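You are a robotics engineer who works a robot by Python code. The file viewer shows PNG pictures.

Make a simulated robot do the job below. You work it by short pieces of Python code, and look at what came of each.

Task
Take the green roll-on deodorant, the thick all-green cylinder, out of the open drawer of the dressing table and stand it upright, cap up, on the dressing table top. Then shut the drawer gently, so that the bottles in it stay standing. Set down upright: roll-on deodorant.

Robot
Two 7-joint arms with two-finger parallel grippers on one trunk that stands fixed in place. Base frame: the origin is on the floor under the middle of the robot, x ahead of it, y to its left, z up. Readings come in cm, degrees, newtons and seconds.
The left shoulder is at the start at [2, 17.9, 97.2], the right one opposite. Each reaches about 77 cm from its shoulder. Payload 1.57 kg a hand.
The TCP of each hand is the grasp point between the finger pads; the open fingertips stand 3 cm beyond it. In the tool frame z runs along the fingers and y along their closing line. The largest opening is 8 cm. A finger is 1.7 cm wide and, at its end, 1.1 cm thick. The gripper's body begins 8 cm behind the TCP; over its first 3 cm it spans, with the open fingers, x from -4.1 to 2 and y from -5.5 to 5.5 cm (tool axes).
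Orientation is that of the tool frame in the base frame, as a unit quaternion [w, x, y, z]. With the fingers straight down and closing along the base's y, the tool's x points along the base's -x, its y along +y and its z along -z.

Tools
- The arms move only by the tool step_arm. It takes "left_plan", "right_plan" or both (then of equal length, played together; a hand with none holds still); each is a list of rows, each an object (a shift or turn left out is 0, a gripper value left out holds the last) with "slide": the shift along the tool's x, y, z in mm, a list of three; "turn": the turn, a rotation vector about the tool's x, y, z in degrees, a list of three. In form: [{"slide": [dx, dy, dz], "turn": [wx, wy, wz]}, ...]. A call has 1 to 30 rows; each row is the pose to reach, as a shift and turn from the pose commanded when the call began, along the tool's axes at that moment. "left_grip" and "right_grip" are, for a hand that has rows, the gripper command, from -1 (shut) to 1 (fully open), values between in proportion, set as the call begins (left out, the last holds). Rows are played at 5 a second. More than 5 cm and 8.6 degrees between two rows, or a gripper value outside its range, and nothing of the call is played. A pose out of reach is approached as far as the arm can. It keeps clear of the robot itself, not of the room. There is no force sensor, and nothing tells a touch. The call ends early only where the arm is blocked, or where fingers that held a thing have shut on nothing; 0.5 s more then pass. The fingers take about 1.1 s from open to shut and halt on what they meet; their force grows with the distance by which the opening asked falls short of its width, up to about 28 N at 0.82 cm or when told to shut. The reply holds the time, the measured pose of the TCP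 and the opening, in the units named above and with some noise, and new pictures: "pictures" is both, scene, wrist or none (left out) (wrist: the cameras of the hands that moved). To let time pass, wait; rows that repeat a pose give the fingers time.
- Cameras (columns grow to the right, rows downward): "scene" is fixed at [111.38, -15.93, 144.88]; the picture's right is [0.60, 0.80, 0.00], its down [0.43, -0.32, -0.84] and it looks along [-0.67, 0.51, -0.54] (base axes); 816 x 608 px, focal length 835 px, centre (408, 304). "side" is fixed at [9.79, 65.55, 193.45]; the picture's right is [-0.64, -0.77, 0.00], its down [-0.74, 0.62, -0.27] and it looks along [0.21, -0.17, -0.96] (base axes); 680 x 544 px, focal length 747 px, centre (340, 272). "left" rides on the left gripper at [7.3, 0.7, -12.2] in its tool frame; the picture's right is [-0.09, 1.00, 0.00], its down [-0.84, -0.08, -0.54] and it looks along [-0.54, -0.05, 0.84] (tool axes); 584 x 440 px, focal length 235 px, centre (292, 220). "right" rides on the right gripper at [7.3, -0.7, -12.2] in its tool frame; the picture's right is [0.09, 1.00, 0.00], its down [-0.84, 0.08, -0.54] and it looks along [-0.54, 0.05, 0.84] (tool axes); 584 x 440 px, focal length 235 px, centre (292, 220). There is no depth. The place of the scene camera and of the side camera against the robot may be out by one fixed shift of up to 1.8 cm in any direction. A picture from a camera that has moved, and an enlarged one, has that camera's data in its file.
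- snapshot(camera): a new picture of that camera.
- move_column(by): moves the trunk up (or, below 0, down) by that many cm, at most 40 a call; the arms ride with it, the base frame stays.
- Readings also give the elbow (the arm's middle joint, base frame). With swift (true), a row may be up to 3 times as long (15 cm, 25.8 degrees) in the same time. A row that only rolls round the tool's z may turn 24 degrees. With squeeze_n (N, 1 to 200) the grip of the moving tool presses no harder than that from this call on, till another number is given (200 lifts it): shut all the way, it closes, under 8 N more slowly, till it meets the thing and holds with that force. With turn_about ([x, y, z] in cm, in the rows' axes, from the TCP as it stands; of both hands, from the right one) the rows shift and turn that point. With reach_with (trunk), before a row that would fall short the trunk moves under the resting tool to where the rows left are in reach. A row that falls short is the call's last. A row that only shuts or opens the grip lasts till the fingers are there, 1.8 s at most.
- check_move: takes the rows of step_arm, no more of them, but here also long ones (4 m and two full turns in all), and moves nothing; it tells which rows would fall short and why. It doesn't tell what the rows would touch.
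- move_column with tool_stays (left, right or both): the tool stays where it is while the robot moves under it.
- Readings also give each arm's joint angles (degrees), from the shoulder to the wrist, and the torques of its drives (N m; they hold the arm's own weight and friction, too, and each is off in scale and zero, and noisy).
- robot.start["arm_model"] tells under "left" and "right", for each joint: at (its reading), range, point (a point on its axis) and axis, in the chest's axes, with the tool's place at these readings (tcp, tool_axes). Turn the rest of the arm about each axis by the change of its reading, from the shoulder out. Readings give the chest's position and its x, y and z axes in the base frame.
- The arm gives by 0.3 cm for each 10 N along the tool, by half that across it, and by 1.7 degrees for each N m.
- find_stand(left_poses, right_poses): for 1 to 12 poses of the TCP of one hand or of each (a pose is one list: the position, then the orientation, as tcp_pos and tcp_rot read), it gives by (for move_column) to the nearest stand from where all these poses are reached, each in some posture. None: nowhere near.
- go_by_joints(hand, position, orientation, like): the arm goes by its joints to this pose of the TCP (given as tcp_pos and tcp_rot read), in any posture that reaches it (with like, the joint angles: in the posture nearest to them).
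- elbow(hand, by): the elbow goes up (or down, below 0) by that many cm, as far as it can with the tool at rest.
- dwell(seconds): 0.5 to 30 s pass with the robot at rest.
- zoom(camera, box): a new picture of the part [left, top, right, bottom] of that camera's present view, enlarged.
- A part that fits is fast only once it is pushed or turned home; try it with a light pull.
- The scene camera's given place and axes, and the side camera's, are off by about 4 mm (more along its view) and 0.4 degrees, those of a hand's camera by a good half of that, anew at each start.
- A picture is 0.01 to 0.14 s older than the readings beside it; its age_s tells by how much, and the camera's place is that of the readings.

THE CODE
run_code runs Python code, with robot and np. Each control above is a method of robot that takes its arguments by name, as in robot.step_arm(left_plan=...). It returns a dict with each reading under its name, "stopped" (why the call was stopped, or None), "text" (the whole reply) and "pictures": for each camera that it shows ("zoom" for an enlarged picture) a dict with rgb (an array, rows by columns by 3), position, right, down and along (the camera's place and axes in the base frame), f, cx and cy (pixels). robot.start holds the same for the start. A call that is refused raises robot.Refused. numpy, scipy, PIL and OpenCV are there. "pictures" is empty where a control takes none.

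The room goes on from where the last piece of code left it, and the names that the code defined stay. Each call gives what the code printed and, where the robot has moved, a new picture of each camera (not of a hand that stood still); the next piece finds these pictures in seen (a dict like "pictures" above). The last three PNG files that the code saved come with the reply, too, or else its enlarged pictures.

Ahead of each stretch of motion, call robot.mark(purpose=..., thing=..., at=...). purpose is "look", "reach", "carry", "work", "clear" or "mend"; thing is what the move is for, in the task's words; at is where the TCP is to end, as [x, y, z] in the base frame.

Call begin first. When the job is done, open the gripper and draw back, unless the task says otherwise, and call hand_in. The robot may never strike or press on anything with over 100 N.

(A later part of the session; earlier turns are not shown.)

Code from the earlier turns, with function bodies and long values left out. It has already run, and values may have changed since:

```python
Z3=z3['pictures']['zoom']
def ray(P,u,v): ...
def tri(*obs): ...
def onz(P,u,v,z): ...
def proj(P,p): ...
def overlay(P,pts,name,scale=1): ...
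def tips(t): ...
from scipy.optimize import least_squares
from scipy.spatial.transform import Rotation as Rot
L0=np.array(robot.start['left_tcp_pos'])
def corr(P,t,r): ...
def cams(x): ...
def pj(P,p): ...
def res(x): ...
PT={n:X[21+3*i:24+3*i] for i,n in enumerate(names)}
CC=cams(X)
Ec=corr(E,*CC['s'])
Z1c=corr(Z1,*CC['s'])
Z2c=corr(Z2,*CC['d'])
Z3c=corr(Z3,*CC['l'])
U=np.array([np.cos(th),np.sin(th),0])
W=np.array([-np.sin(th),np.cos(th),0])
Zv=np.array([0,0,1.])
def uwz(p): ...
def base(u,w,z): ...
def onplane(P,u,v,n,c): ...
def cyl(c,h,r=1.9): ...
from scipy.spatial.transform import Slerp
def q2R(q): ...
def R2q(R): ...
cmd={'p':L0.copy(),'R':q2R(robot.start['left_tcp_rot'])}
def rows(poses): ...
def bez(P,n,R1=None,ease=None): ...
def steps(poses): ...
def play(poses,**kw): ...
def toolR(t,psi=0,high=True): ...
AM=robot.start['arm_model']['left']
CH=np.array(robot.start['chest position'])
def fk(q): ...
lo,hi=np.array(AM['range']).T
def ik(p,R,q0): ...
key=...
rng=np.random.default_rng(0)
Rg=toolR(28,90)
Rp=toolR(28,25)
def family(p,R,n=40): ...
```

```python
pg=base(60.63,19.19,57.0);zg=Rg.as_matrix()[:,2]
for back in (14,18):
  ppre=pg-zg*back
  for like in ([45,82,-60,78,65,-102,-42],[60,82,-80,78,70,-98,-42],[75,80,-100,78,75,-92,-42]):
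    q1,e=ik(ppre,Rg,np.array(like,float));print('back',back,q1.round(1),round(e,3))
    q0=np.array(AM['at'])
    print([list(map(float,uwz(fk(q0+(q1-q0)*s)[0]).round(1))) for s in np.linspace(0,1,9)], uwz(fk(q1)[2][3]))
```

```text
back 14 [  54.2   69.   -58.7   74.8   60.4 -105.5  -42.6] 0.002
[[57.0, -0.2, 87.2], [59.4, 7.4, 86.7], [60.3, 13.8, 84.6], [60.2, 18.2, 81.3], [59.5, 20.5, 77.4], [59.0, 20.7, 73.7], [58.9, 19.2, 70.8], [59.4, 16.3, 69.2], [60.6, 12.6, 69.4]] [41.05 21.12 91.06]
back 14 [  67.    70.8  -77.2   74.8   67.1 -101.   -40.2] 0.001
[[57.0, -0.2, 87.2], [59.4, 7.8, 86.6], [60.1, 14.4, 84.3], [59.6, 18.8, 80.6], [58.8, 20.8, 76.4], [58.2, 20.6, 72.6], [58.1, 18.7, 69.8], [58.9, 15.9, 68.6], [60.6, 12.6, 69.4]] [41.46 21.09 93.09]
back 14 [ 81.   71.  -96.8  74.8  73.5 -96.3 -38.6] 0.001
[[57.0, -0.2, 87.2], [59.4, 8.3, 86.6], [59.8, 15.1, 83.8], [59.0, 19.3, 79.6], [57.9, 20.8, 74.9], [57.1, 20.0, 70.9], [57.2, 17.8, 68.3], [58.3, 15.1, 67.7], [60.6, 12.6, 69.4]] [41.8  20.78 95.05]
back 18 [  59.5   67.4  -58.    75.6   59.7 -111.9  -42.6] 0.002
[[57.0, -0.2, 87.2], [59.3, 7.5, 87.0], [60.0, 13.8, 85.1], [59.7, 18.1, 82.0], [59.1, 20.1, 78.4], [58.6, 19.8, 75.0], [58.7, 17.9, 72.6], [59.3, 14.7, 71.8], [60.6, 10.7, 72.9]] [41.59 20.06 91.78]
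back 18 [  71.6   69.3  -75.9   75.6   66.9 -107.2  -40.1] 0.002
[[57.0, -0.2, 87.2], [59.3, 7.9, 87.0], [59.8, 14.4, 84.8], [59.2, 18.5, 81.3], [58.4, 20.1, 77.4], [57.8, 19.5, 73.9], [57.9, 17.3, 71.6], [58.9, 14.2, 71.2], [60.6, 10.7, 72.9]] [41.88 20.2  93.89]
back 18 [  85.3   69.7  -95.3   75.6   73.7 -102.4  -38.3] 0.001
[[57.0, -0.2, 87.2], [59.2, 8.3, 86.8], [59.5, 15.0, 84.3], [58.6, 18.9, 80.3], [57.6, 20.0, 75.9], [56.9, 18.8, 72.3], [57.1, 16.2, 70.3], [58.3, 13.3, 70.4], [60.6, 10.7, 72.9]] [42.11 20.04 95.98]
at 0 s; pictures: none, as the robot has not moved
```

```python
ppre=base(60.63,19.19,69.5)
fpts=np.array([[sx*.85,sy*5.3,3] for sx in(-1,1) for sy in(-1,1)])
for like in ([35,82,-45,78,60,-102,-42],[45,82,-60,78,65,-102,-42],[60,82,-80,78,70,-98,-42]):
    q1,e=ik(ppre,Rg,np.array(like,float));print(q1.round(1),round(e,3))
    for s in np.linspace(0,1,9):
        p,R,P=fk(q0+(q1-q0)*s);f=np.array([uwz(a) for a in p+R.apply(fpts)])
        print('  ',uwz(p).round(1),'tips u',f[:,0].min(),f[:,0].max(),'z',f[:,2].min(),'elbow',uwz(P[3]))
```

```text
[  38.2   77.   -44.1   77.5   60.5 -101.8  -48. ] 0.001
   [57.  -0.2 87.2] tips u 52.54 61.36 z 84.22 elbow [ 39.24  20.13 109.61]
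   [59.4  6.4 86.7] tips u 55.11 63.97 z 83.34 elbow [ 38.36  23.35 108.47]
   [60.6 12.4 85.2] tips u 56.25 65.26 z 81.55 elbow [ 37.62  26.   106.64]
   [60.9 17.1 82.8] tips u 56.35 65.64 z 78.97 elbow [ 37.11  27.94 104.26]
   [60.6 20.4 79.7] tips u 55.81 65.52 z 75.91 elbow [ 36.91  29.07 101.56]
   [60.2 22.1 76.5] tips u 55.09 65.25 z 72.75 elbow [37.04 29.35 98.74]
   [60.  22.4 73.4] tips u 54.57 65.12 z 69.9 elbow [37.49 28.79 96.04]
   [60.  21.3 71. ] tips u 54.58 65.31 z 67.7 elbow [38.24 27.42 93.69]
   [60.6 19.2 69.5] tips u 55.33 65.93 z 66.45 elbow [39.21 25.36 91.88]
[ 48.4  78.7 -57.8  77.5  64.3 -99.2 -46.6] 0.001
   [57.  -0.2 87.2] tips u 52.54 61.36 z 84.22 elbow [ 39.24  20.13 109.61]
   [59.4  6.8 86.8] tips u 55.18 63.96 z 83.42 elbow [ 38.2   23.5  108.66]
   [60.5 13.  85.2] tips u 56.24 65.11 z 81.58 elbow [ 37.33  26.27 106.91]
   [60.6 17.9 82.6] tips u 56.16 65.3 z 78.85 elbow [ 36.77  28.27 104.56]
   [60.2 21.1 79.4] tips u 55.45 65.02 z 75.61 elbow [ 36.57  29.41 101.87]
   [59.8 22.6 76. ] tips u 54.61 64.68 z 72.31 elbow [36.78 29.63 99.11]
   [59.5 22.6 72.9] tips u 54.09 64.6 z 69.43 elbow [37.38 28.96 96.56]
   [59.8 21.4 70.6] tips u 54.26 64.98 z 67.37 elbow [38.31 27.49 94.48]
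   [60.6 19.2 69.5] tips u 55.33 65.93 z 66.45 elbow [39.45 25.35 93.08]
[ 63.9  79.9 -77.1  77.5  68.4 -96.1 -45.3] 0.0
   [57.  -0.2 87.2] tips u 52.54 61.36 z 84.22 elbow [ 39.24  20.13 109.61]
   [59.5  7.4 86.9] tips u 55.3 63.96 z 83.53 elbow [ 37.95  23.78 108.86]
   [60.4 14.  85.2] tips u 56.22 64.88 z 81.58 elbow [ 36.9   26.76 107.13]
   [60.2 19.  82.2] tips u 55.86 64.76 z 78.54 elbow [ 36.24  28.87 104.71]
   [59.6 22.1 78.6] tips u 54.85 64.22 z 74.95 elbow [ 36.07  29.98 101.93]
   [59.  23.2 74.9] tips u 53.83 63.78 z 71.41 elbow [36.41 30.05 99.18]
   [58.8 22.8 71.9] tips u 53.33 63.78 z 68.53 elbow [37.22 29.17 96.81]
   [59.3 21.3 69.9] tips u 53.75 64.46 z 66.75 elbow [38.38 27.48 95.15]
   [60.6 19.2 69.5] tips u 55.33 65.93 z 66.45 elbow [39.72 25.22 94.42]
at 0 s; pictures: none, as the robot has not moved
```

```python
fl=lambda p:[round(float(a),2) for a in p]
ppre=base(60.63,18.0,71)
q1,e=ik(ppre,Rg,np.array([48,78,-57,77,64,-100,-46.]))
robot.mark(purpose='reach',thing='green roll-on deodorant',at=fl(pg))
r=robot.go_by_joints(hand='left',position=fl(ppre),orientation=R2q(Rg),like=fl(q1))
print(r['text']);cmd['p']=ppre.copy();cmd['R']=Rg
print(uwz(r['left_tcp_pos']),np.degrees((q2R(r['left_tcp_rot'])*Rg.inv()).as_rotvec()))
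```

```text
time: 3.2
left_tcp_pos: [28.96, 56.18, 70.99]
left_tcp_rot: [-0.225, 0.362, 0.9, 0.092]
left_grip_width: 7.98
left_joint angles: [48.4, 77.3, -53.8, 78.2, 62.5, -103.4, -46.5]
left_joint torques: [6.56, 8.03, 4.72, 0.93, -0.42, -0.34, 0.04]
left_elbow: [9.51, 45.79, 92.92]
right_tcp_pos: [39.43, 7.46, 94.73]
right_tcp_rot: [0.001, -0.002, 1.0, 0.0]
right_grip_width: 7.99
right_joint angles: [109.4, 2.1, -79.5, 71.3, -74.6, 106.3, -106.8]
right_joint torques: [9.13, 2.59, 3.69, -0.39, 0.17, -0.14, 0.25]
right_elbow: [29.39, -16.29, 107.47]
trunk travel left (down, up): [-2.6, 54.4]
chest position: [0.03, -0.0, 97.32]
chest axes: [[1.0, 0.0, 0.0], [0.0, 1.0, 0.0], [0.0, 0.0, 1.0]]
[60.58 18.02 70.99] [ 0.20490691 -0.00997356 -0.02075165]
at 3 s; pictures: scene, left, side
```

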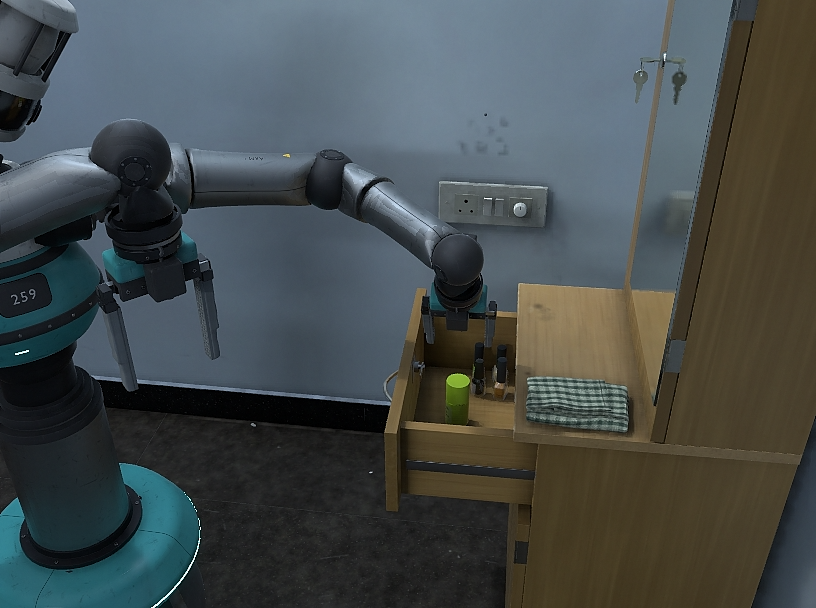

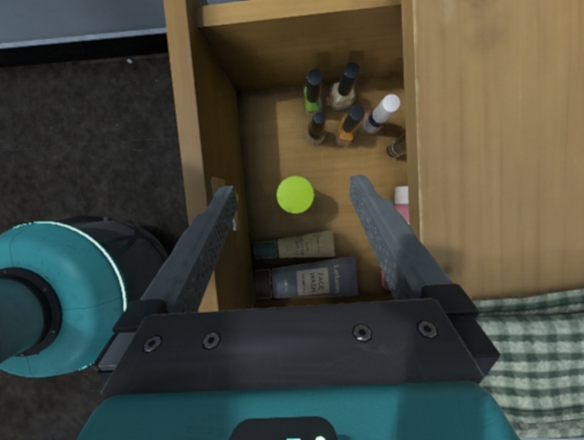

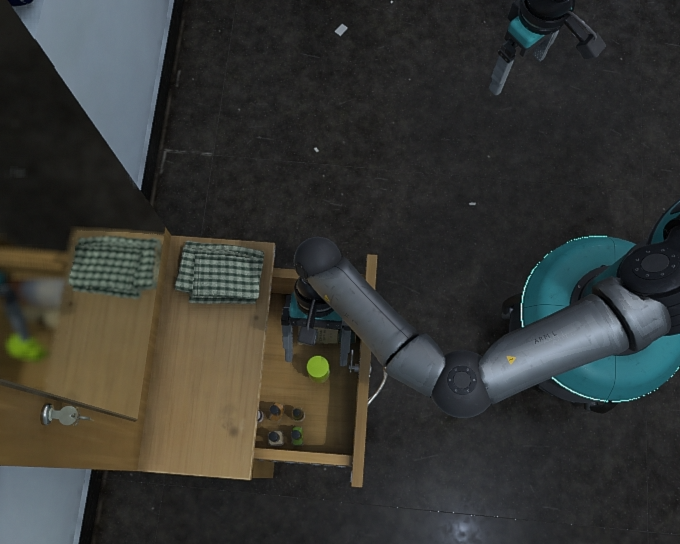

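```python
import cv2
P=seen['left'];Lpre=P
Zl=robot.zoom(camera='left',box=[190,40,456,240])['pictures']['zoom']
im=Zl['rgb'].astype(int);m=((im[...,1]>140)&(im[...,1]>im[...,0]+15)&(im[...,2]<110)).astype(np.uint8)
n,lab,st,cen=cv2.connectedComponentsWithStats(m);i=1+np.argmax(st[1:,4]);c=cen[i]+.5;print(c,st[i])
print(uwz(onz(Zl,*c,60.75)),uwz(tri((Zl,*c),(Ec,478,264),(Z3c,255,29))[0]),tri((Zl,*c),(Z3,255,29)),uwz(Zl['position']))
print('diam',2*np.sqrt(st[i,4]/np.pi)/Zl['f']*pj(Zl,PT['top'])[1])
key=[(pg,Rg),(base(60.63,19.19,76),Rg),(base(76,20,76),Rp),(base(76,20,72.9),Rp),(base(70,18,81),Rp),(base(55,19.2,77),toolR(35,10)),(base(47,19.2,70),toolR(38,0)),(base(46,19.2,63.3),toolR(40,0)),(base(58,19.2,63.3),toolR(40,0)),(base(69,19.2,63.3),toolR(40,0))]
print(robot.check_move(left_plan=rows(key))['text'])
Zs=robot.zoom(camera='side',box=[260,270,400,382])
```

```text
[231.42009734 339.5736159 ] [ 192  300   79   80 4931]
[60.53 19.4  60.75] [60.6  19.33 60.61] (array([27.99, 57.11, 60.64]), [0.07, 0.07]) [61.11 18.77 85.08]
diam 3.7150418606952234
every row is in reach
at 3 s; pictures: scene, side, 021_zoom.png, 023_zoom.png
```

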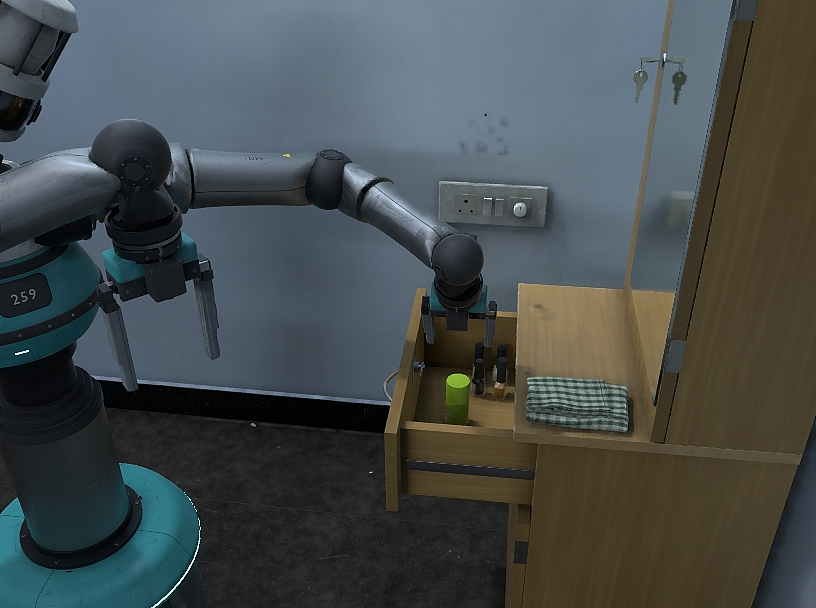

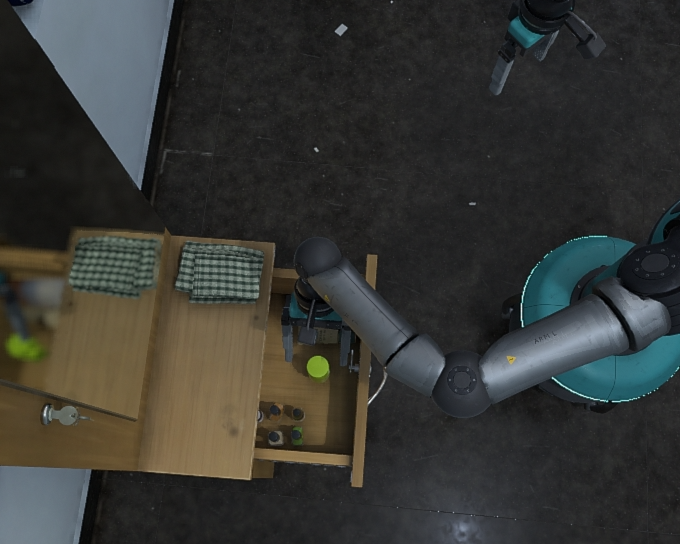

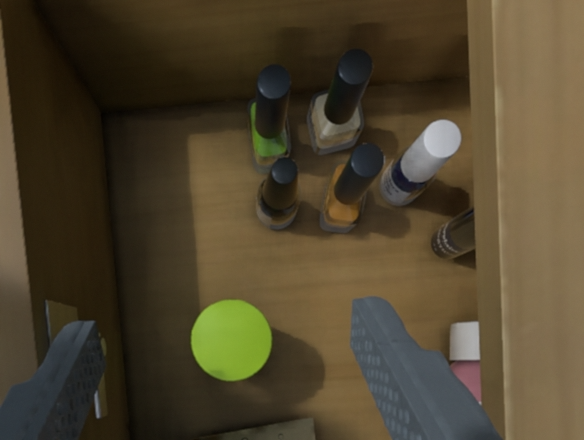

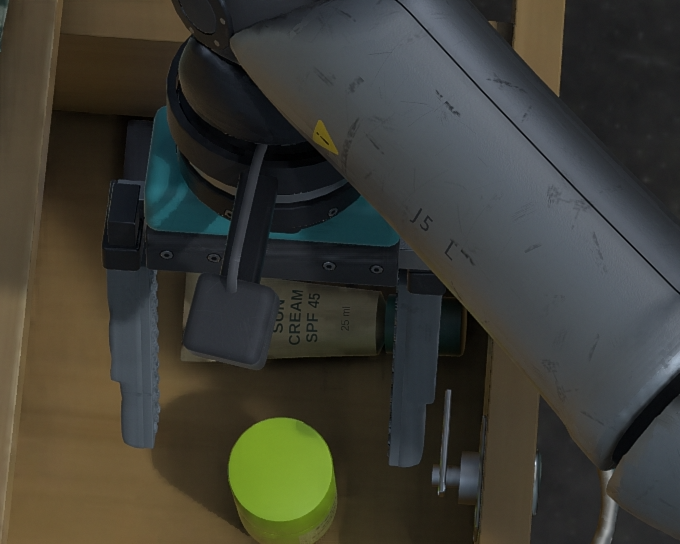

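```python
pg=base(60.6,19.33,56.8)
robot.mark(purpose='reach',thing='green roll-on deodorant',at=fl(pg))
ps=bez([cmd['p'],base(60.6,19.0,64),pg],11);print(steps(ps))
r=play(ps,left_grip=0.42)
robot.zoom(camera='scene',box=[376,300,556,434]);
```

```text
(np.float64(1.9402197643614512), np.float64(0.0))
stopped None t 5.9 uwz [60.59 19.28 56.71] aim [60.6  19.33 56.8 ] rot err [ 0.2  -0.01 -0.02] grip 5.7
[37.3, 65.6, -57.9, 60.1, 58.8, -83.6, -47.1] [7.85, 8.43, 3.33, 0.25, -0.51, -0.32, -0.04] elbow [39.69 21.45 87.05] [0.03, -0.0, 97.32]
at 6 s; pictures: scene, left, side, 026_zoom.png
```

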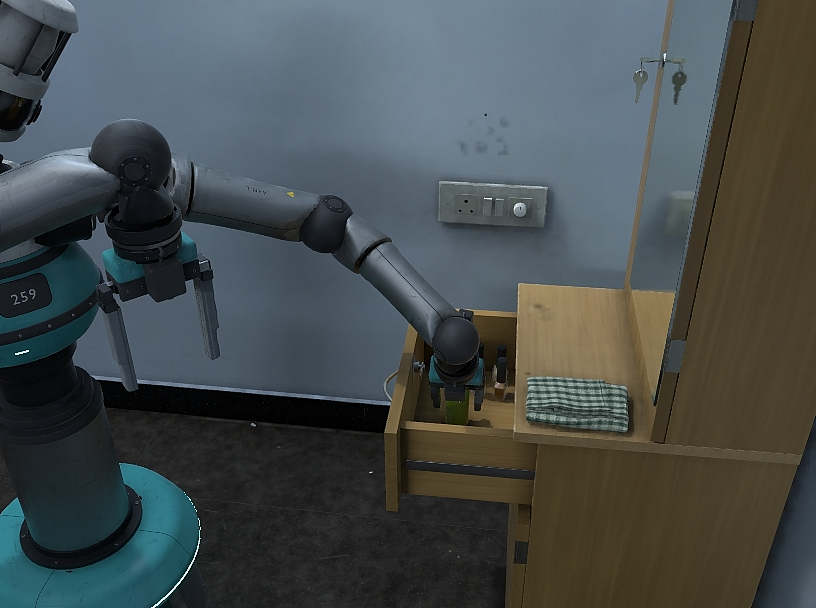

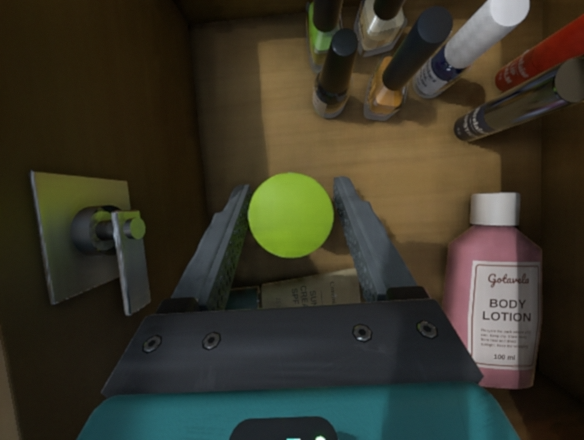

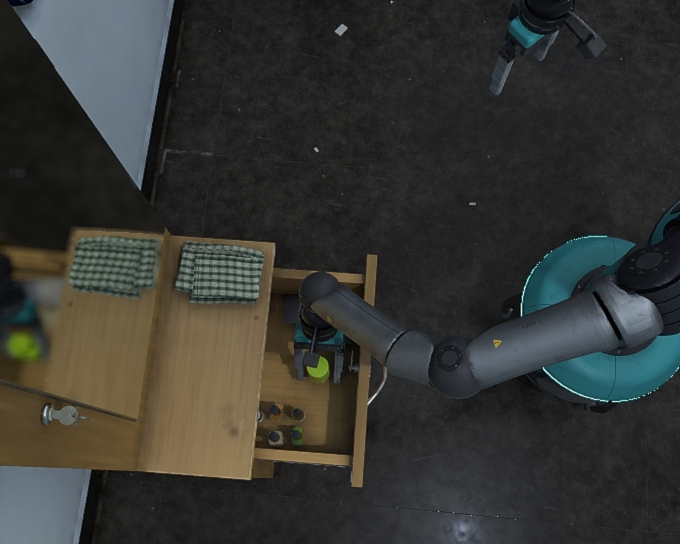

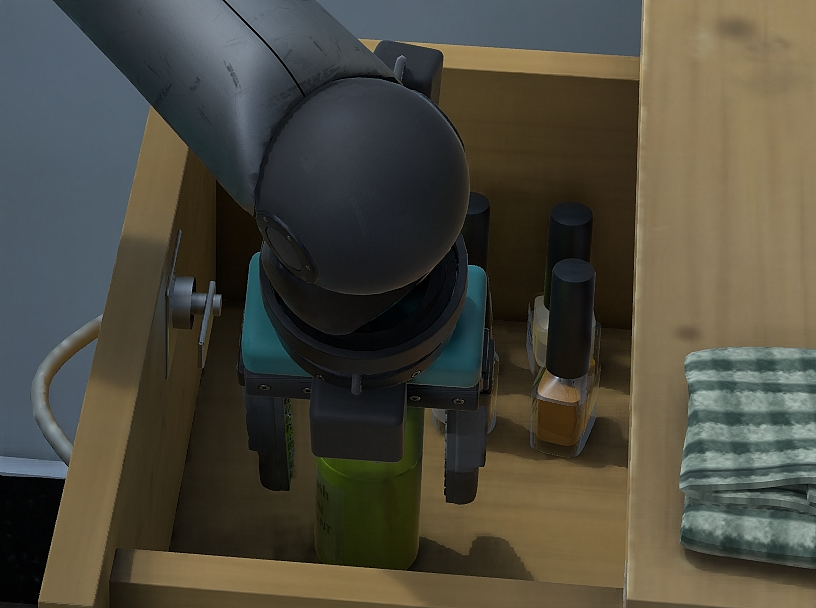

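```python
Lgr=seen['left']
r=play([(cmd['p'],cmd['R'])],left_grip=-1,squeeze_n=16)
zgrasp=r['left_tcp_pos'][2]
def green(P):
    im=P['rgb'].astype(int);m=((im[...,1]>110)&(im[...,1]>im[...,0]+12)&(im[...,2]<im[...,1]*.55)).astype(np.uint8)
    n,lab,st,cen=cv2.connectedComponentsWithStats(m);i=1+np.argmax(st[1:,4]);return cen[i]+.5,st[i]
print(green(Lgr),green(robot.snapshot(camera='left')['pictures']['left']))
print(uwz(onz(Lgr,*green(Lgr)[0],60.65)),uwz(Lgr['position']))
```

```text
stopped None t 7.4 uwz [60.65 19.26 56.68] aim [60.6  19.33 56.8 ] rot err [ 0.2  -0.01 -0.02] grip 3.86
[37.4, 65.5, -57.9, 60.0, 58.8, -83.6, -47.1] [7.32, 8.77, 3.39, 0.32, -0.43, -0.37, 0.0] elbow [39.58 21.64 87.14] [0.03, -0.0, 97.32]
(array([290.67278694, 215.0518893 ]), array([ 248,  173,   85,   84, 5637], dtype=int32)) (array([289.02067869, 214.66224814]), array([ 247,  172,   84,   85, 5658], dtype=int32))
[60.67 19.36 60.65] [61.22 19.97 70.91]
at 7 s; pictures: scene, left, side
```

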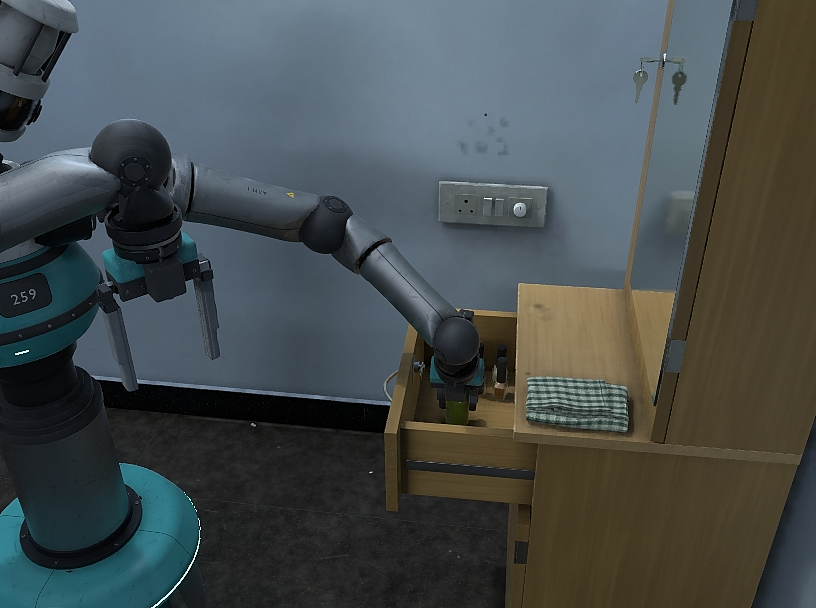

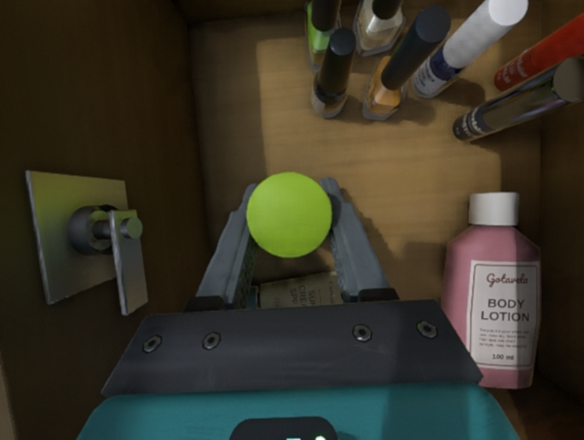

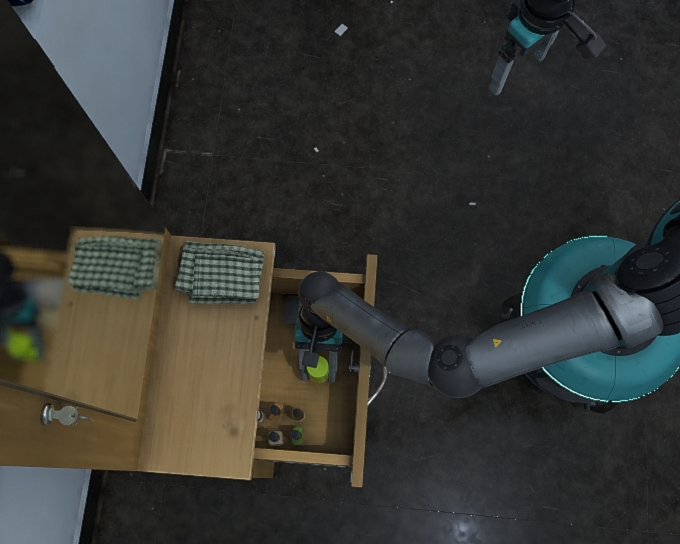

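```python
Lheld=seen['left']
pl=base(76,20.5,73.9)
ps=bez([cmd['p'],base(60.6,19.33,73),base(60.6,19.33,81),base(65,19.6,79),base(76,20.5,79),pl],25)
ss=lambda x:(lambda e:e*e*(3-2*e))(np.clip(x,0,1))
ps=[(p,toolR(28,90-65*ss((i+1-7)/16))) for i,(p,R) in enumerate(ps)]
print(steps(ps));print([fl(uwz(p)) for p,R in ps])
clear=min(p[2]-4.75-68.05 for p,R in ps[:20] if p@U+2>68.5);print('clear',clear)
ck=robot.check_move(left_plan=rows(ps))['text'];print(ck)
if 'every row' in ck and clear>1.8:
    robot.mark(purpose='carry',thing='green roll-on deodorant',at=fl(base(76,20.5,72.7)))
    r=play(ps)
    Ha=robot.zoom(camera='scene',box=[490,260,626,362])['pictures']['zoom']
    Hb=robot.zoom(camera='side',box=[160,320,280,416])['pictures']['zoom']
```

```text
(np.float64(2.1313932770007855), np.float64(6.062011718750008))
[[60.6, 19.33, 56.97], [60.6, 19.33, 57.45], [60.6, 19.33, 58.22], [60.6, 19.33, 59.24], [60.6, 19.33, 60.5], [60.61, 19.33, 61.97], [60.63, 19.33, 63.61], [60.68, 19.33, 65.41], [60.75, 19.34, 67.32], [60.9, 19.35, 69.33], [61.15, 19.37, 71.39], [61.59, 19.4, 73.47], [62.36, 19.45, 75.45], [63.68, 19.55, 77.1], [65.5, 19.68, 78.07], [67.47, 19.83, 78.38], [69.38, 19.98, 78.29], [71.14, 20.11, 77.96], [72.69, 20.24, 77.45], [74.01, 20.34, 76.81], [75.01, 20.42, 76.06], [75.64, 20.47, 75.25], [75.93, 20.49, 74.54], [76.0, 20.5, 74.07], [76.0, 20.5, 73.9]]
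clear 4.009874116174785
every row is in reach
stopped None t 12.7 uwz [76.01 20.46 73.83] aim [76.  20.5 73.9] rot err [ 0.07 -0.26 -0.  ] grip 3.86
[54.0, 72.7, -45.6, 50.3, 55.7, -71.2, -132.1] [7.45, 7.3, 3.56, 1.75, -0.51, 0.35, 0.06] elbow [40.42 22.85 92.7 ] [0.03, 0.01, 97.32]
at 13 s; pictures: scene, left, side, 033_zoom.png, 034_zoom.png
```

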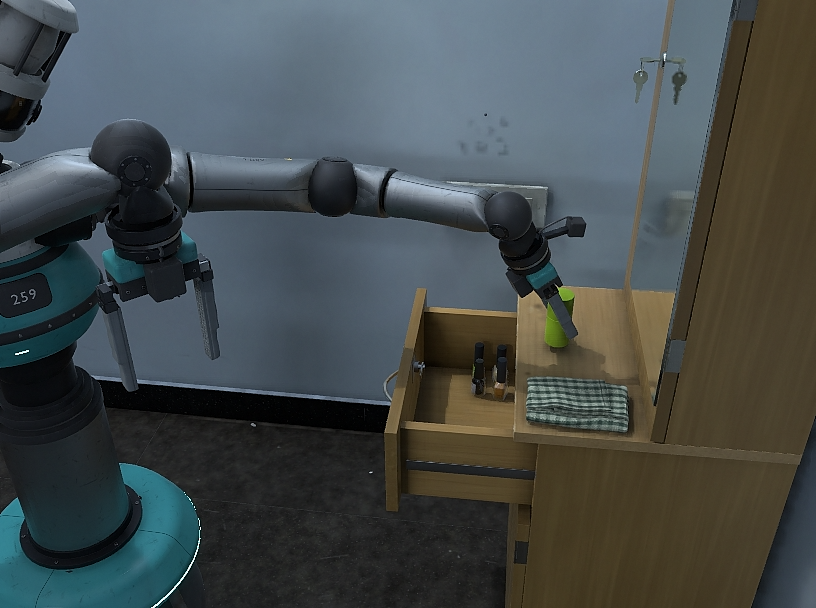

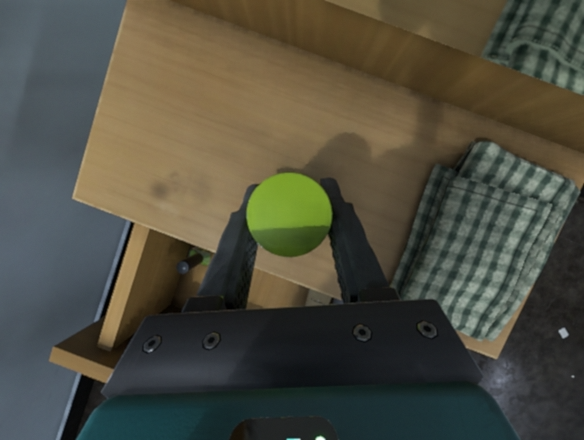

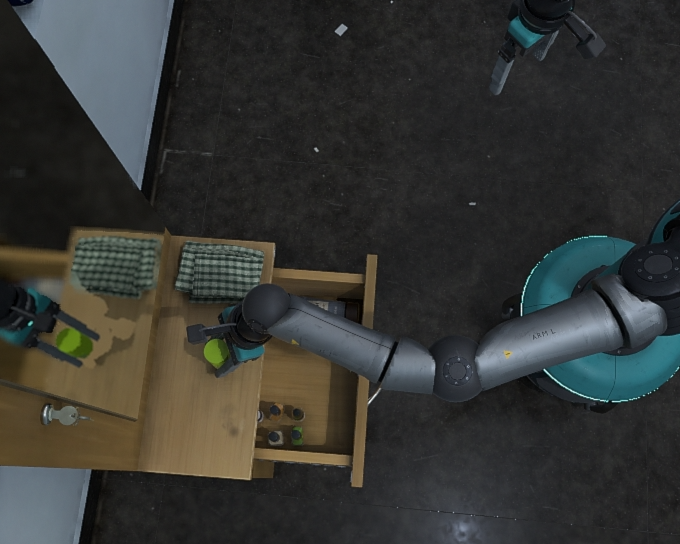

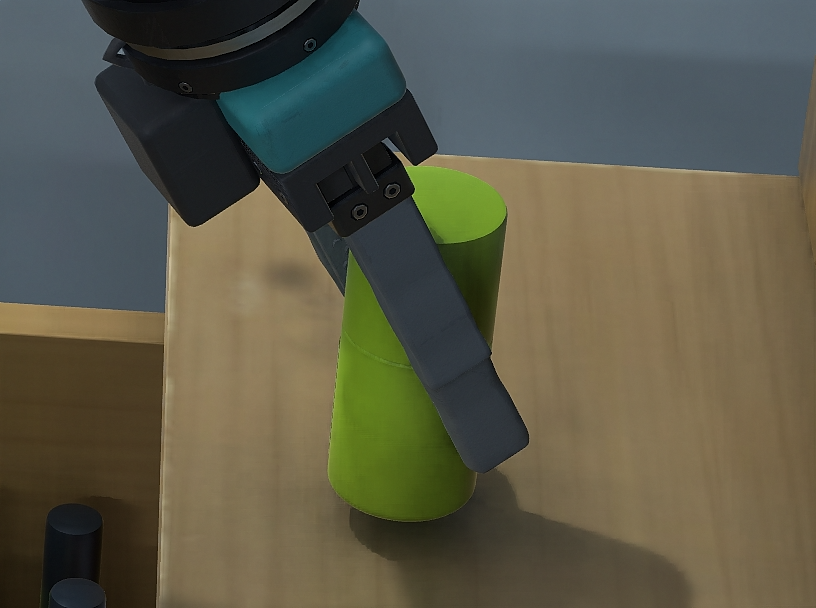

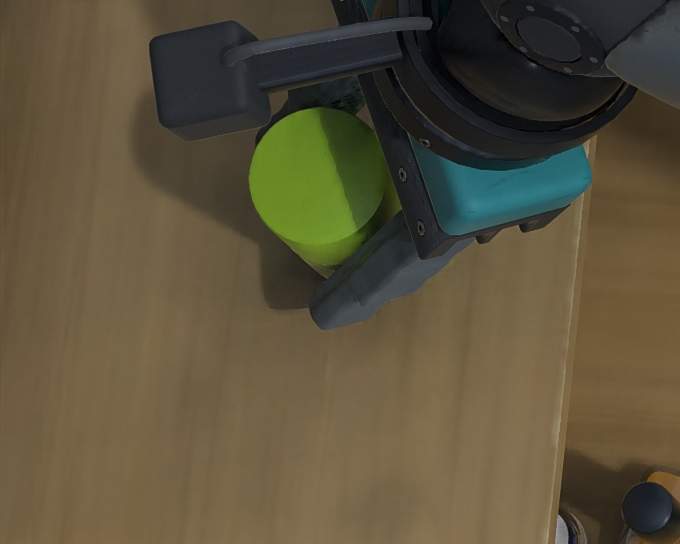

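```python
Lh=seen['left'];print(green(Lh))
Hac=corr(Ha,*CC['s']);Hbc=corr(Hb,*CC['d'])
top=tri((Hac,430,205),(Hbc,317,176));print(uwz(top[0]),top[1])
print('far corner',uwz(tri((Lh,73,199),(Z1c,416,33),(Z2c,198,501))[0]),tri((Lh,73,199),(Z1c,416,33),(Z2c,198,501))[1])
print('near corner',uwz(tri((Lh,497.5,358.5),(Z1c,405,395),(Z2c,247,16))[0]))
for z in(67.8,68.05,68.3):print(z,uwz(onz(Lh,73,199,z)),uwz(onz(Lh,497.5,358.5,z)))
for h in (8.5,8.7,8.9,9.1,9.3):
    q=np.array([proj(Hac,p) for p in cyl(top[0],h,1.93)]);print(h,q[:,1].min(),q[:,1].max(),q[:,0].min(),q[:,0].max())
overlay(Hac,cyl(top[0],8.7,1.93),'a.png')
```

```text
(array([287.60231855, 204.40070565]), array([ 247,  173,   85,   63, 3968], dtype=int32))
[75.91 20.43 77.78] [0.02, 0.02]
far corner [69.72 39.21 67.96] [0.21, 0.16, 0.1]
near corner [69.71 -0.94 67.75]
67.8 [69.86 39.17 67.8 ] [69.86 -0.68 67.8 ]
68.05 [69.94 38.94 68.05] [69.95 -0.42 68.05]
68.3 [70.03 38.7  68.3 ] [70.03 -0.16 68.3 ]
8.5 166.5 519.3 326.6 507.2
8.7 166.5 525.6 325.9 507.2
8.9 166.5 531.8 325.3 507.2
9.1 166.5 538.0 324.6 507.2
9.3 166.5 544.2 324.0 507.2
at 13 s; pictures: a.png
```

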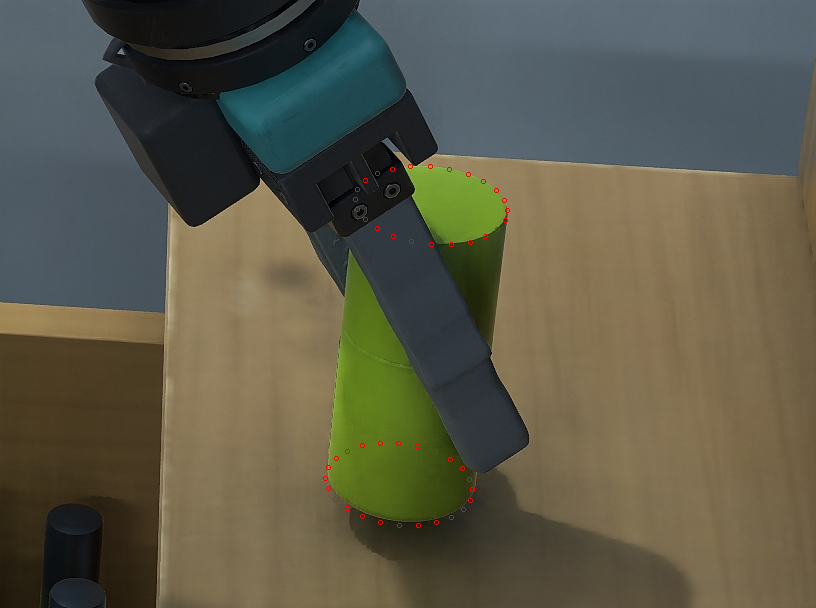

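```python
pd=base(76,20.5,72.5)
robot.mark(purpose='carry',thing='green roll-on deodorant',at=fl(pd))
r=play(bez([cmd['p'],pd],5))
Hc=robot.zoom(camera='scene',box=[490,260,626,362])['pictures']['zoom']
```

```text
stopped None t 13.9 uwz [76.12 20.54 72.86] aim [76.  20.5 72.5] rot err [ 0.15 -0.38  0.04] grip 3.86
[53.1, 71.8, -45.6, 48.8, 55.8, -69.5, -132.3] [5.05, 5.44, 2.07, 1.21, -0.07, 0.07, 0.1] elbow [40.82 22.42 92.25] [0.03, -0.05, 97.25]
at 14 s; pictures: scene, left, side, 037_zoom.png
```

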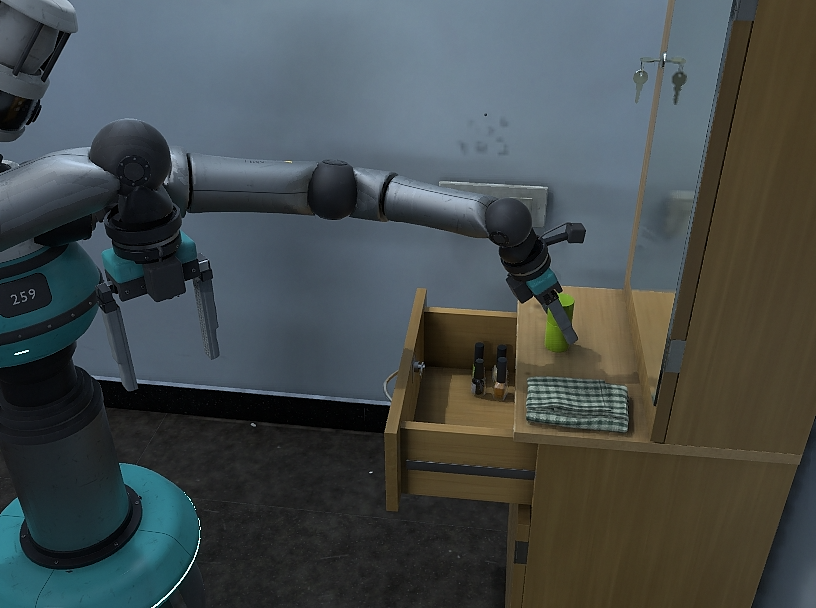

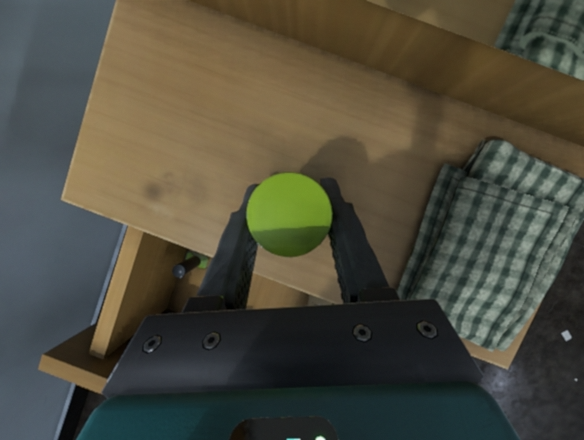

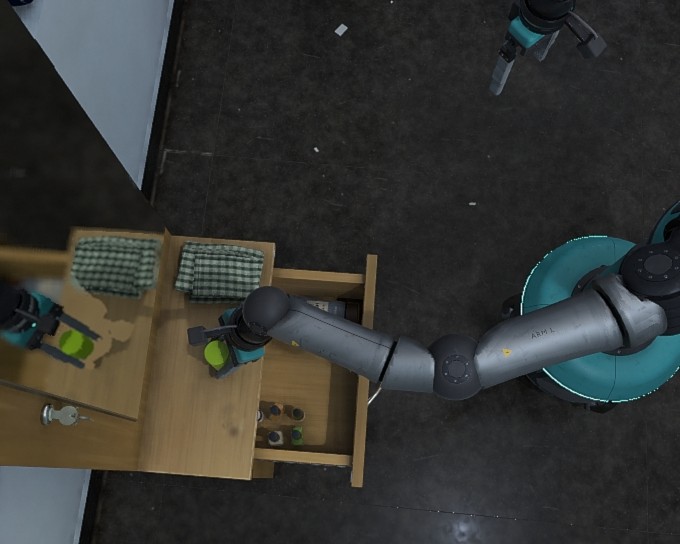

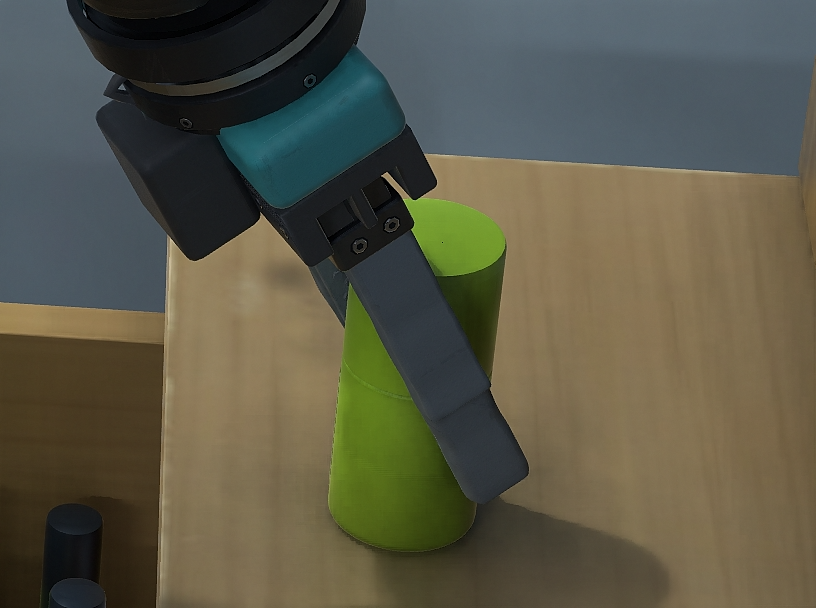

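```python
robot.mark(purpose='clear',thing='green roll-on deodorant',at=fl(pd))
r=play([(cmd['p'],cmd['R'])],left_grip=1)
pq=base(47.6,19.2,63.3)
ps=bez([cmd['p'],base(68,16.4,76),base(54,19.2,75),base(41,19.2,79),base(45,19.2,66),pq],24)
ps=[(p,toolR(28+12*ss((i+1-6)/15),25-25*ss((i+1-6)/15))) for i,(p,R) in enumerate(ps)]
print(steps(ps))
fp=np.array([[sx*.85,sy,z] for sx in(-1,1) for sy in(-5.3,-4,4,5.3) for z in np.arange(-8,3.1,.5)])
def clr(p,R):
    f=np.array([uwz(a) for a in p+R.apply(fp)])
    dc=np.hypot(np.maximum(np.hypot(f[:,0]-76,f[:,1]-20.5)-1.95,0),np.maximum(f[:,2]-76.8,0)).min()
    df=np.hypot(np.maximum(np.abs(f[:,0]-52.4)-.9,0),np.maximum(f[:,2]-65.9,0)).min()
    dt=np.hypot(np.maximum(69.7-f[:,0],0),np.maximum(f[:,2]-68.15,0)).min()
    return fl([dc,df,dt])
for p,R in ps: print(fl(uwz(p)),clr(p,R))
print(robot.check_move(left_plan=rows(ps+[(base(58,19.2,63.3),toolR(40,0)),(base(69.5,19.2,63.3),toolR(40,0))]))['text'])
```

```text
stopped None t 14.9 uwz [75.99 20.6  72.53] aim [76.  20.5 72.5] rot err [ 0.18 -0.22  0.08] grip 7.98
[52.5, 71.9, -45.7, 48.9, 56.0, -69.0, -132.0] [7.45, 7.28, 3.44, 1.55, -0.43, 0.21, 0.01] elbow [40.45 22.72 91.98] [0.01, 0.05, 97.31]
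(np.float64(2.5002318534936303), np.float64(2.768935638774178))
[75.83, 20.42, 72.57] [2.05, 20.39, 1.37]
[75.33, 20.18, 72.77] [2.05, 20.03, 1.58]
[74.51, 19.86, 73.07] [2.01, 19.42, 1.87]
[73.37, 19.49, 73.42] [1.9, 18.54, 2.22]
[71.93, 19.14, 73.78] [2.14, 17.4, 2.58]
[70.22, 18.84, 74.13] [2.91, 16.02, 2.93]
[68.28, 18.62, 74.46] [4.21, 14.43, 3.26]
[66.15, 18.48, 74.74] [5.92, 12.75, 3.63]
[63.87, 18.41, 74.98] [7.94, 11.02, 4.92]
[61.49, 18.4, 75.15] [10.16, 9.4, 6.43]
[59.02, 18.45, 75.24] [12.54, 7.96, 8.44]
[56.52, 18.53, 75.22] [14.99, 6.84, 10.7]
[54.03, 18.65, 75.05] [17.47, 6.18, 13.06]
[51.6, 18.78, 74.65] [19.93, 5.8, 15.39]
[49.33, 18.91, 73.93] [22.26, 5.11, 17.57]
[47.39, 19.04, 72.73] [24.26, 4.6, 19.44]
[46.11, 19.12, 71.02] [25.62, 4.11, 20.71]
[45.65, 19.17, 69.11] [26.17, 3.37, 21.27]
[45.77, 19.19, 67.35] [25.94, 3.06, 21.26]
[46.16, 19.2, 65.88] [25.47, 2.74, 20.94]
[46.65, 19.2, 64.73] [24.96, 2.27, 20.47]
[47.11, 19.2, 63.92] [24.5, 1.81, 20.01]
[47.46, 19.2, 63.45] [24.15, 1.46, 19.66]
[47.6, 19.2, 63.3] [24.01, 1.32, 19.52]
left hand would fall short: row 17 (row 17: joint 4 at its end (1 is at the shoulder); short by 1.1 cm and 1.0 degrees; another posture of the arm reaches the last pose; with reach_with the robot looks for a place from which the rows are in reach)
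at 15 s; pictures: scene, left, side
```

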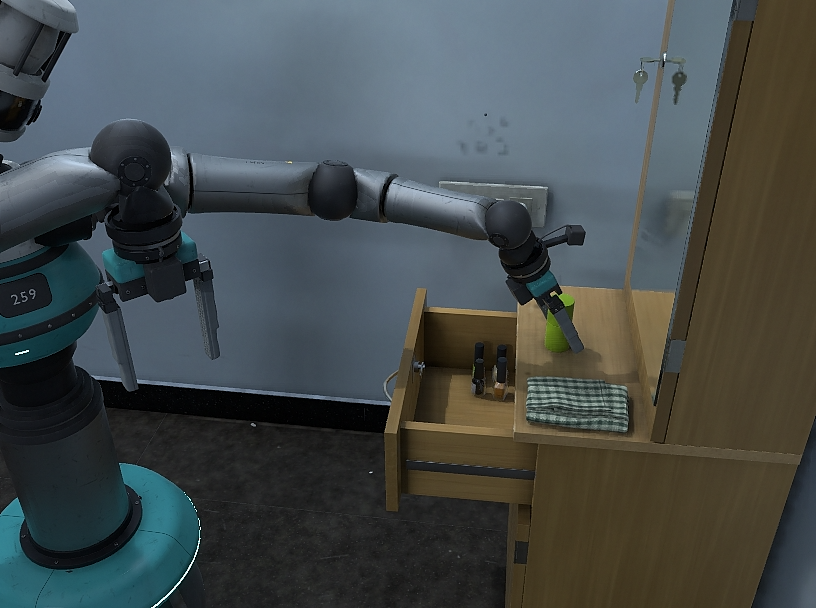

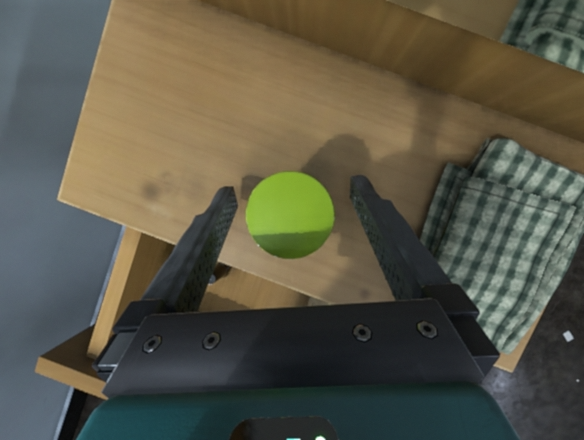

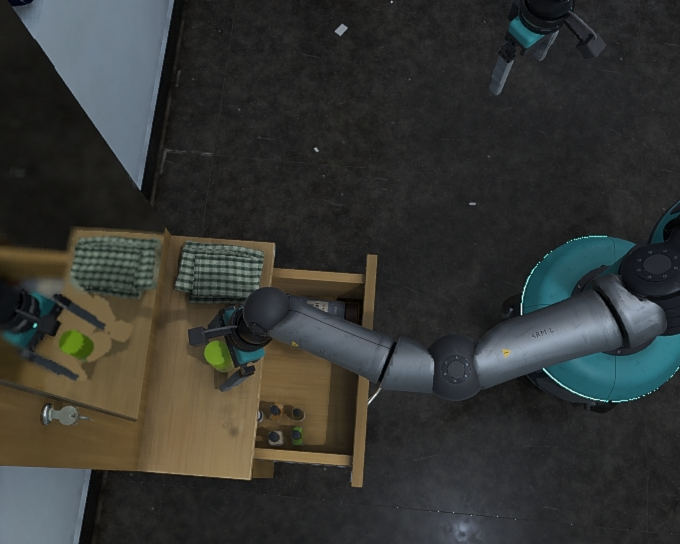

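```python
TQ=38;Rq=toolR(TQ,0)
pq=base(47.8,19.2,63.3)
ps=bez([cmd['p'],base(68,16.4,76),base(54,19.2,73),base(43,19.2,76),base(45.8,19.2,66),pq],25)
ps=[(p,toolR(28+(TQ-28)*ss((i+1-15)/9),25-25*ss((i+1-6)/15))) for i,(p,R) in enumerate(ps)]
cl=np.array([clr(p,R) for p,R in ps]);print(steps(ps),cl[:,1],cl.min(0))
q=np.array(r['left_joint angles'])
for p,R in ps[::3]:
    q,e=ik(p,R,q);print(q.round(0),uwz(fk(q)[2][3]))
ck=robot.check_move(left_plan=rows(ps+[(base(58,19.2,63.3),Rq),(base(69.5,19.2,63.3),Rq)]))['text'];print(ck)
if 'every row' in ck and cl[:21,1].min()>1.7:
    robot.mark(purpose='reach',thing='drawer',at=fl(pq))
    r=play(ps)
    Ja=robot.zoom(camera='scene',box=[330,270,610,480])['pictures']['zoom']
```

```text
(np.float64(2.2500099011523758), np.float64(2.49629629629631)) [20.41 20.09 19.56 18.79 17.77 16.54 15.11 13.56 11.89 10.18  8.5   6.94
  5.58  4.64  4.12  3.45  3.12  2.71  2.58  2.62  2.35  1.94  1.56  1.28
  1.18] [1.92 1.18 1.36]
[  52.   72.  -46.   50.   56.  -70. -132.] [40.68 22.62 92.22]
[  48.   78.  -47.   62.   59.  -71. -124.] [39.61 25.13 93.29]
[  43.   89.  -51.   81.   64.  -70. -111.] [37.58 28.69 96.34]
[  41.  101.  -58.  101.   67.  -64. -101.] [ 34.53  31.83 100.76]
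[ 42. 113. -67. 119.  63. -56. -95.] [ 30.8   33.98 104.69]
[ 44. 121. -78. 133.  51. -48. -89.] [ 27.41  35.3  106.89]
[ 50. 121. -97. 139.  25. -47. -77.] [ 26.69  36.32 105.02]
[  54.  113. -110.  135.    6.  -49.  -64.] [ 28.87  35.92 101.9 ]
[  55.  110. -113.  132.    2.  -50.  -61.] [ 29.88  35.48 100.83]
every row is in reach
stopped None t 20.2 uwz [47.83 19.2  63.24] aim [47.8 19.2 63.3] rot err [0.12 0.08 0.12] grip 7.98
[52.7, 109.9, -110.8, 131.5, 1.4, -49.6, -59.8] [0.62, 5.51, 2.39, 1.24, -0.55, -0.45, 0.03] elbow [ 30.21  35.4  100.91] [0.04, -0.0, 97.16]
at 20 s; pictures: scene, left, side, 044_zoom.png
```

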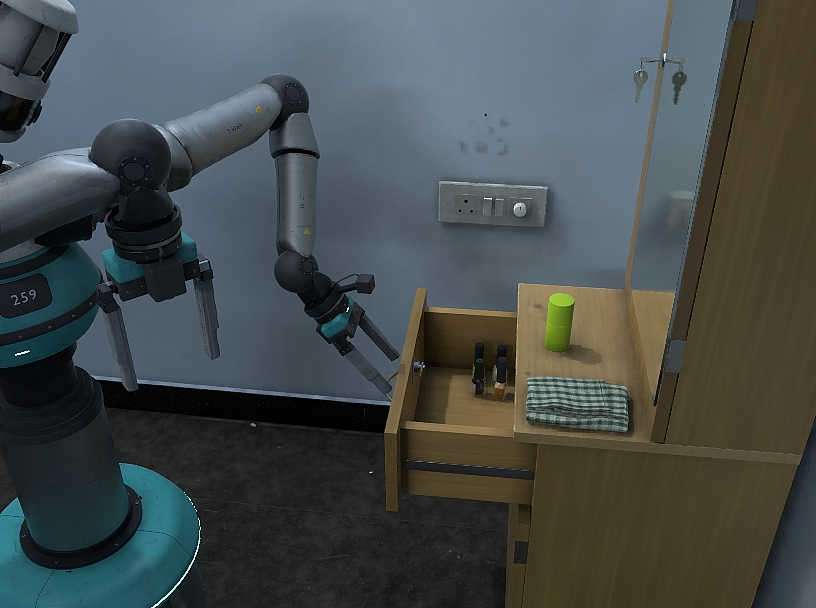

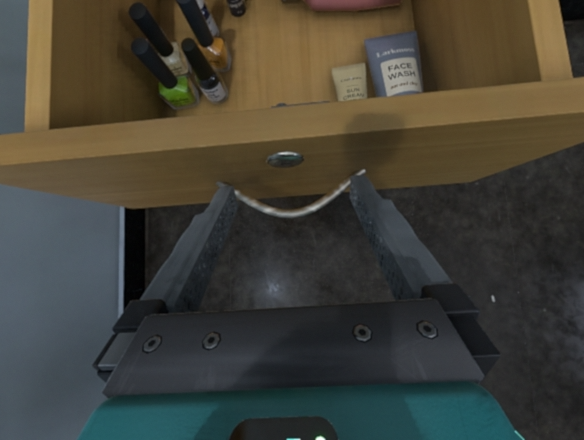

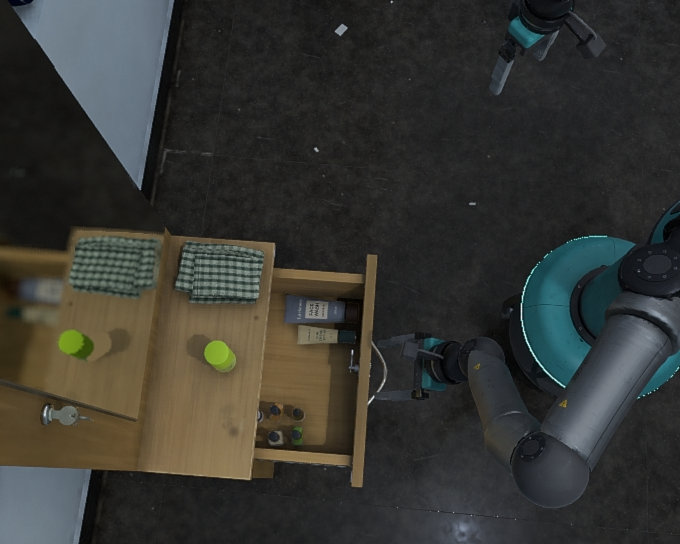

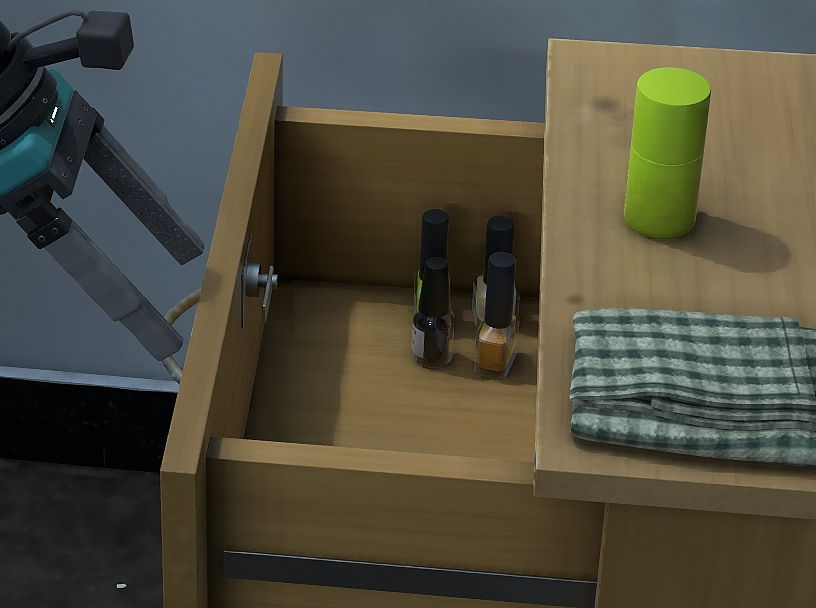

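```python
Lq0=seen['left']
t=(np.arange(30)+.5)*.2
v=np.interp(t,[0,.3,1.3,2.3,4.8,6],[0,1.2,1.2,2.9,2.9,0]);d=np.cumsum(v*.2);print(d[-1])
ps=[(cmd['p']+U*a,Rq) for a in d]
robot.mark(purpose='work',thing='drawer',at=fl(base(68.9,19.2,63.3)))
r=play(ps)
Jb=robot.zoom(camera='scene',box=[420,400,580,520])['pictures']['zoom']
Jc=robot.zoom(camera='left',box=[100,0,380,150])['pictures']['zoom']
```

```text
12.440000000000001
stopped None t 26.4 uwz [60.12 19.26 63.18] aim [60.24 19.2  63.3 ] rot err [-0.26  0.51 -0.11] grip 7.97
[49.4, 101.2, -94.2, 106.4, 26.5, -35.7, -81.2] [3.96, 7.31, 5.42, -1.06, -0.84, -0.16, 0.11] elbow [33.73 32.65 98.97] [0.02, -0.0, 97.16]
at 26 s; pictures: scene, left, side, 047_zoom.png, 048_zoom.png
```

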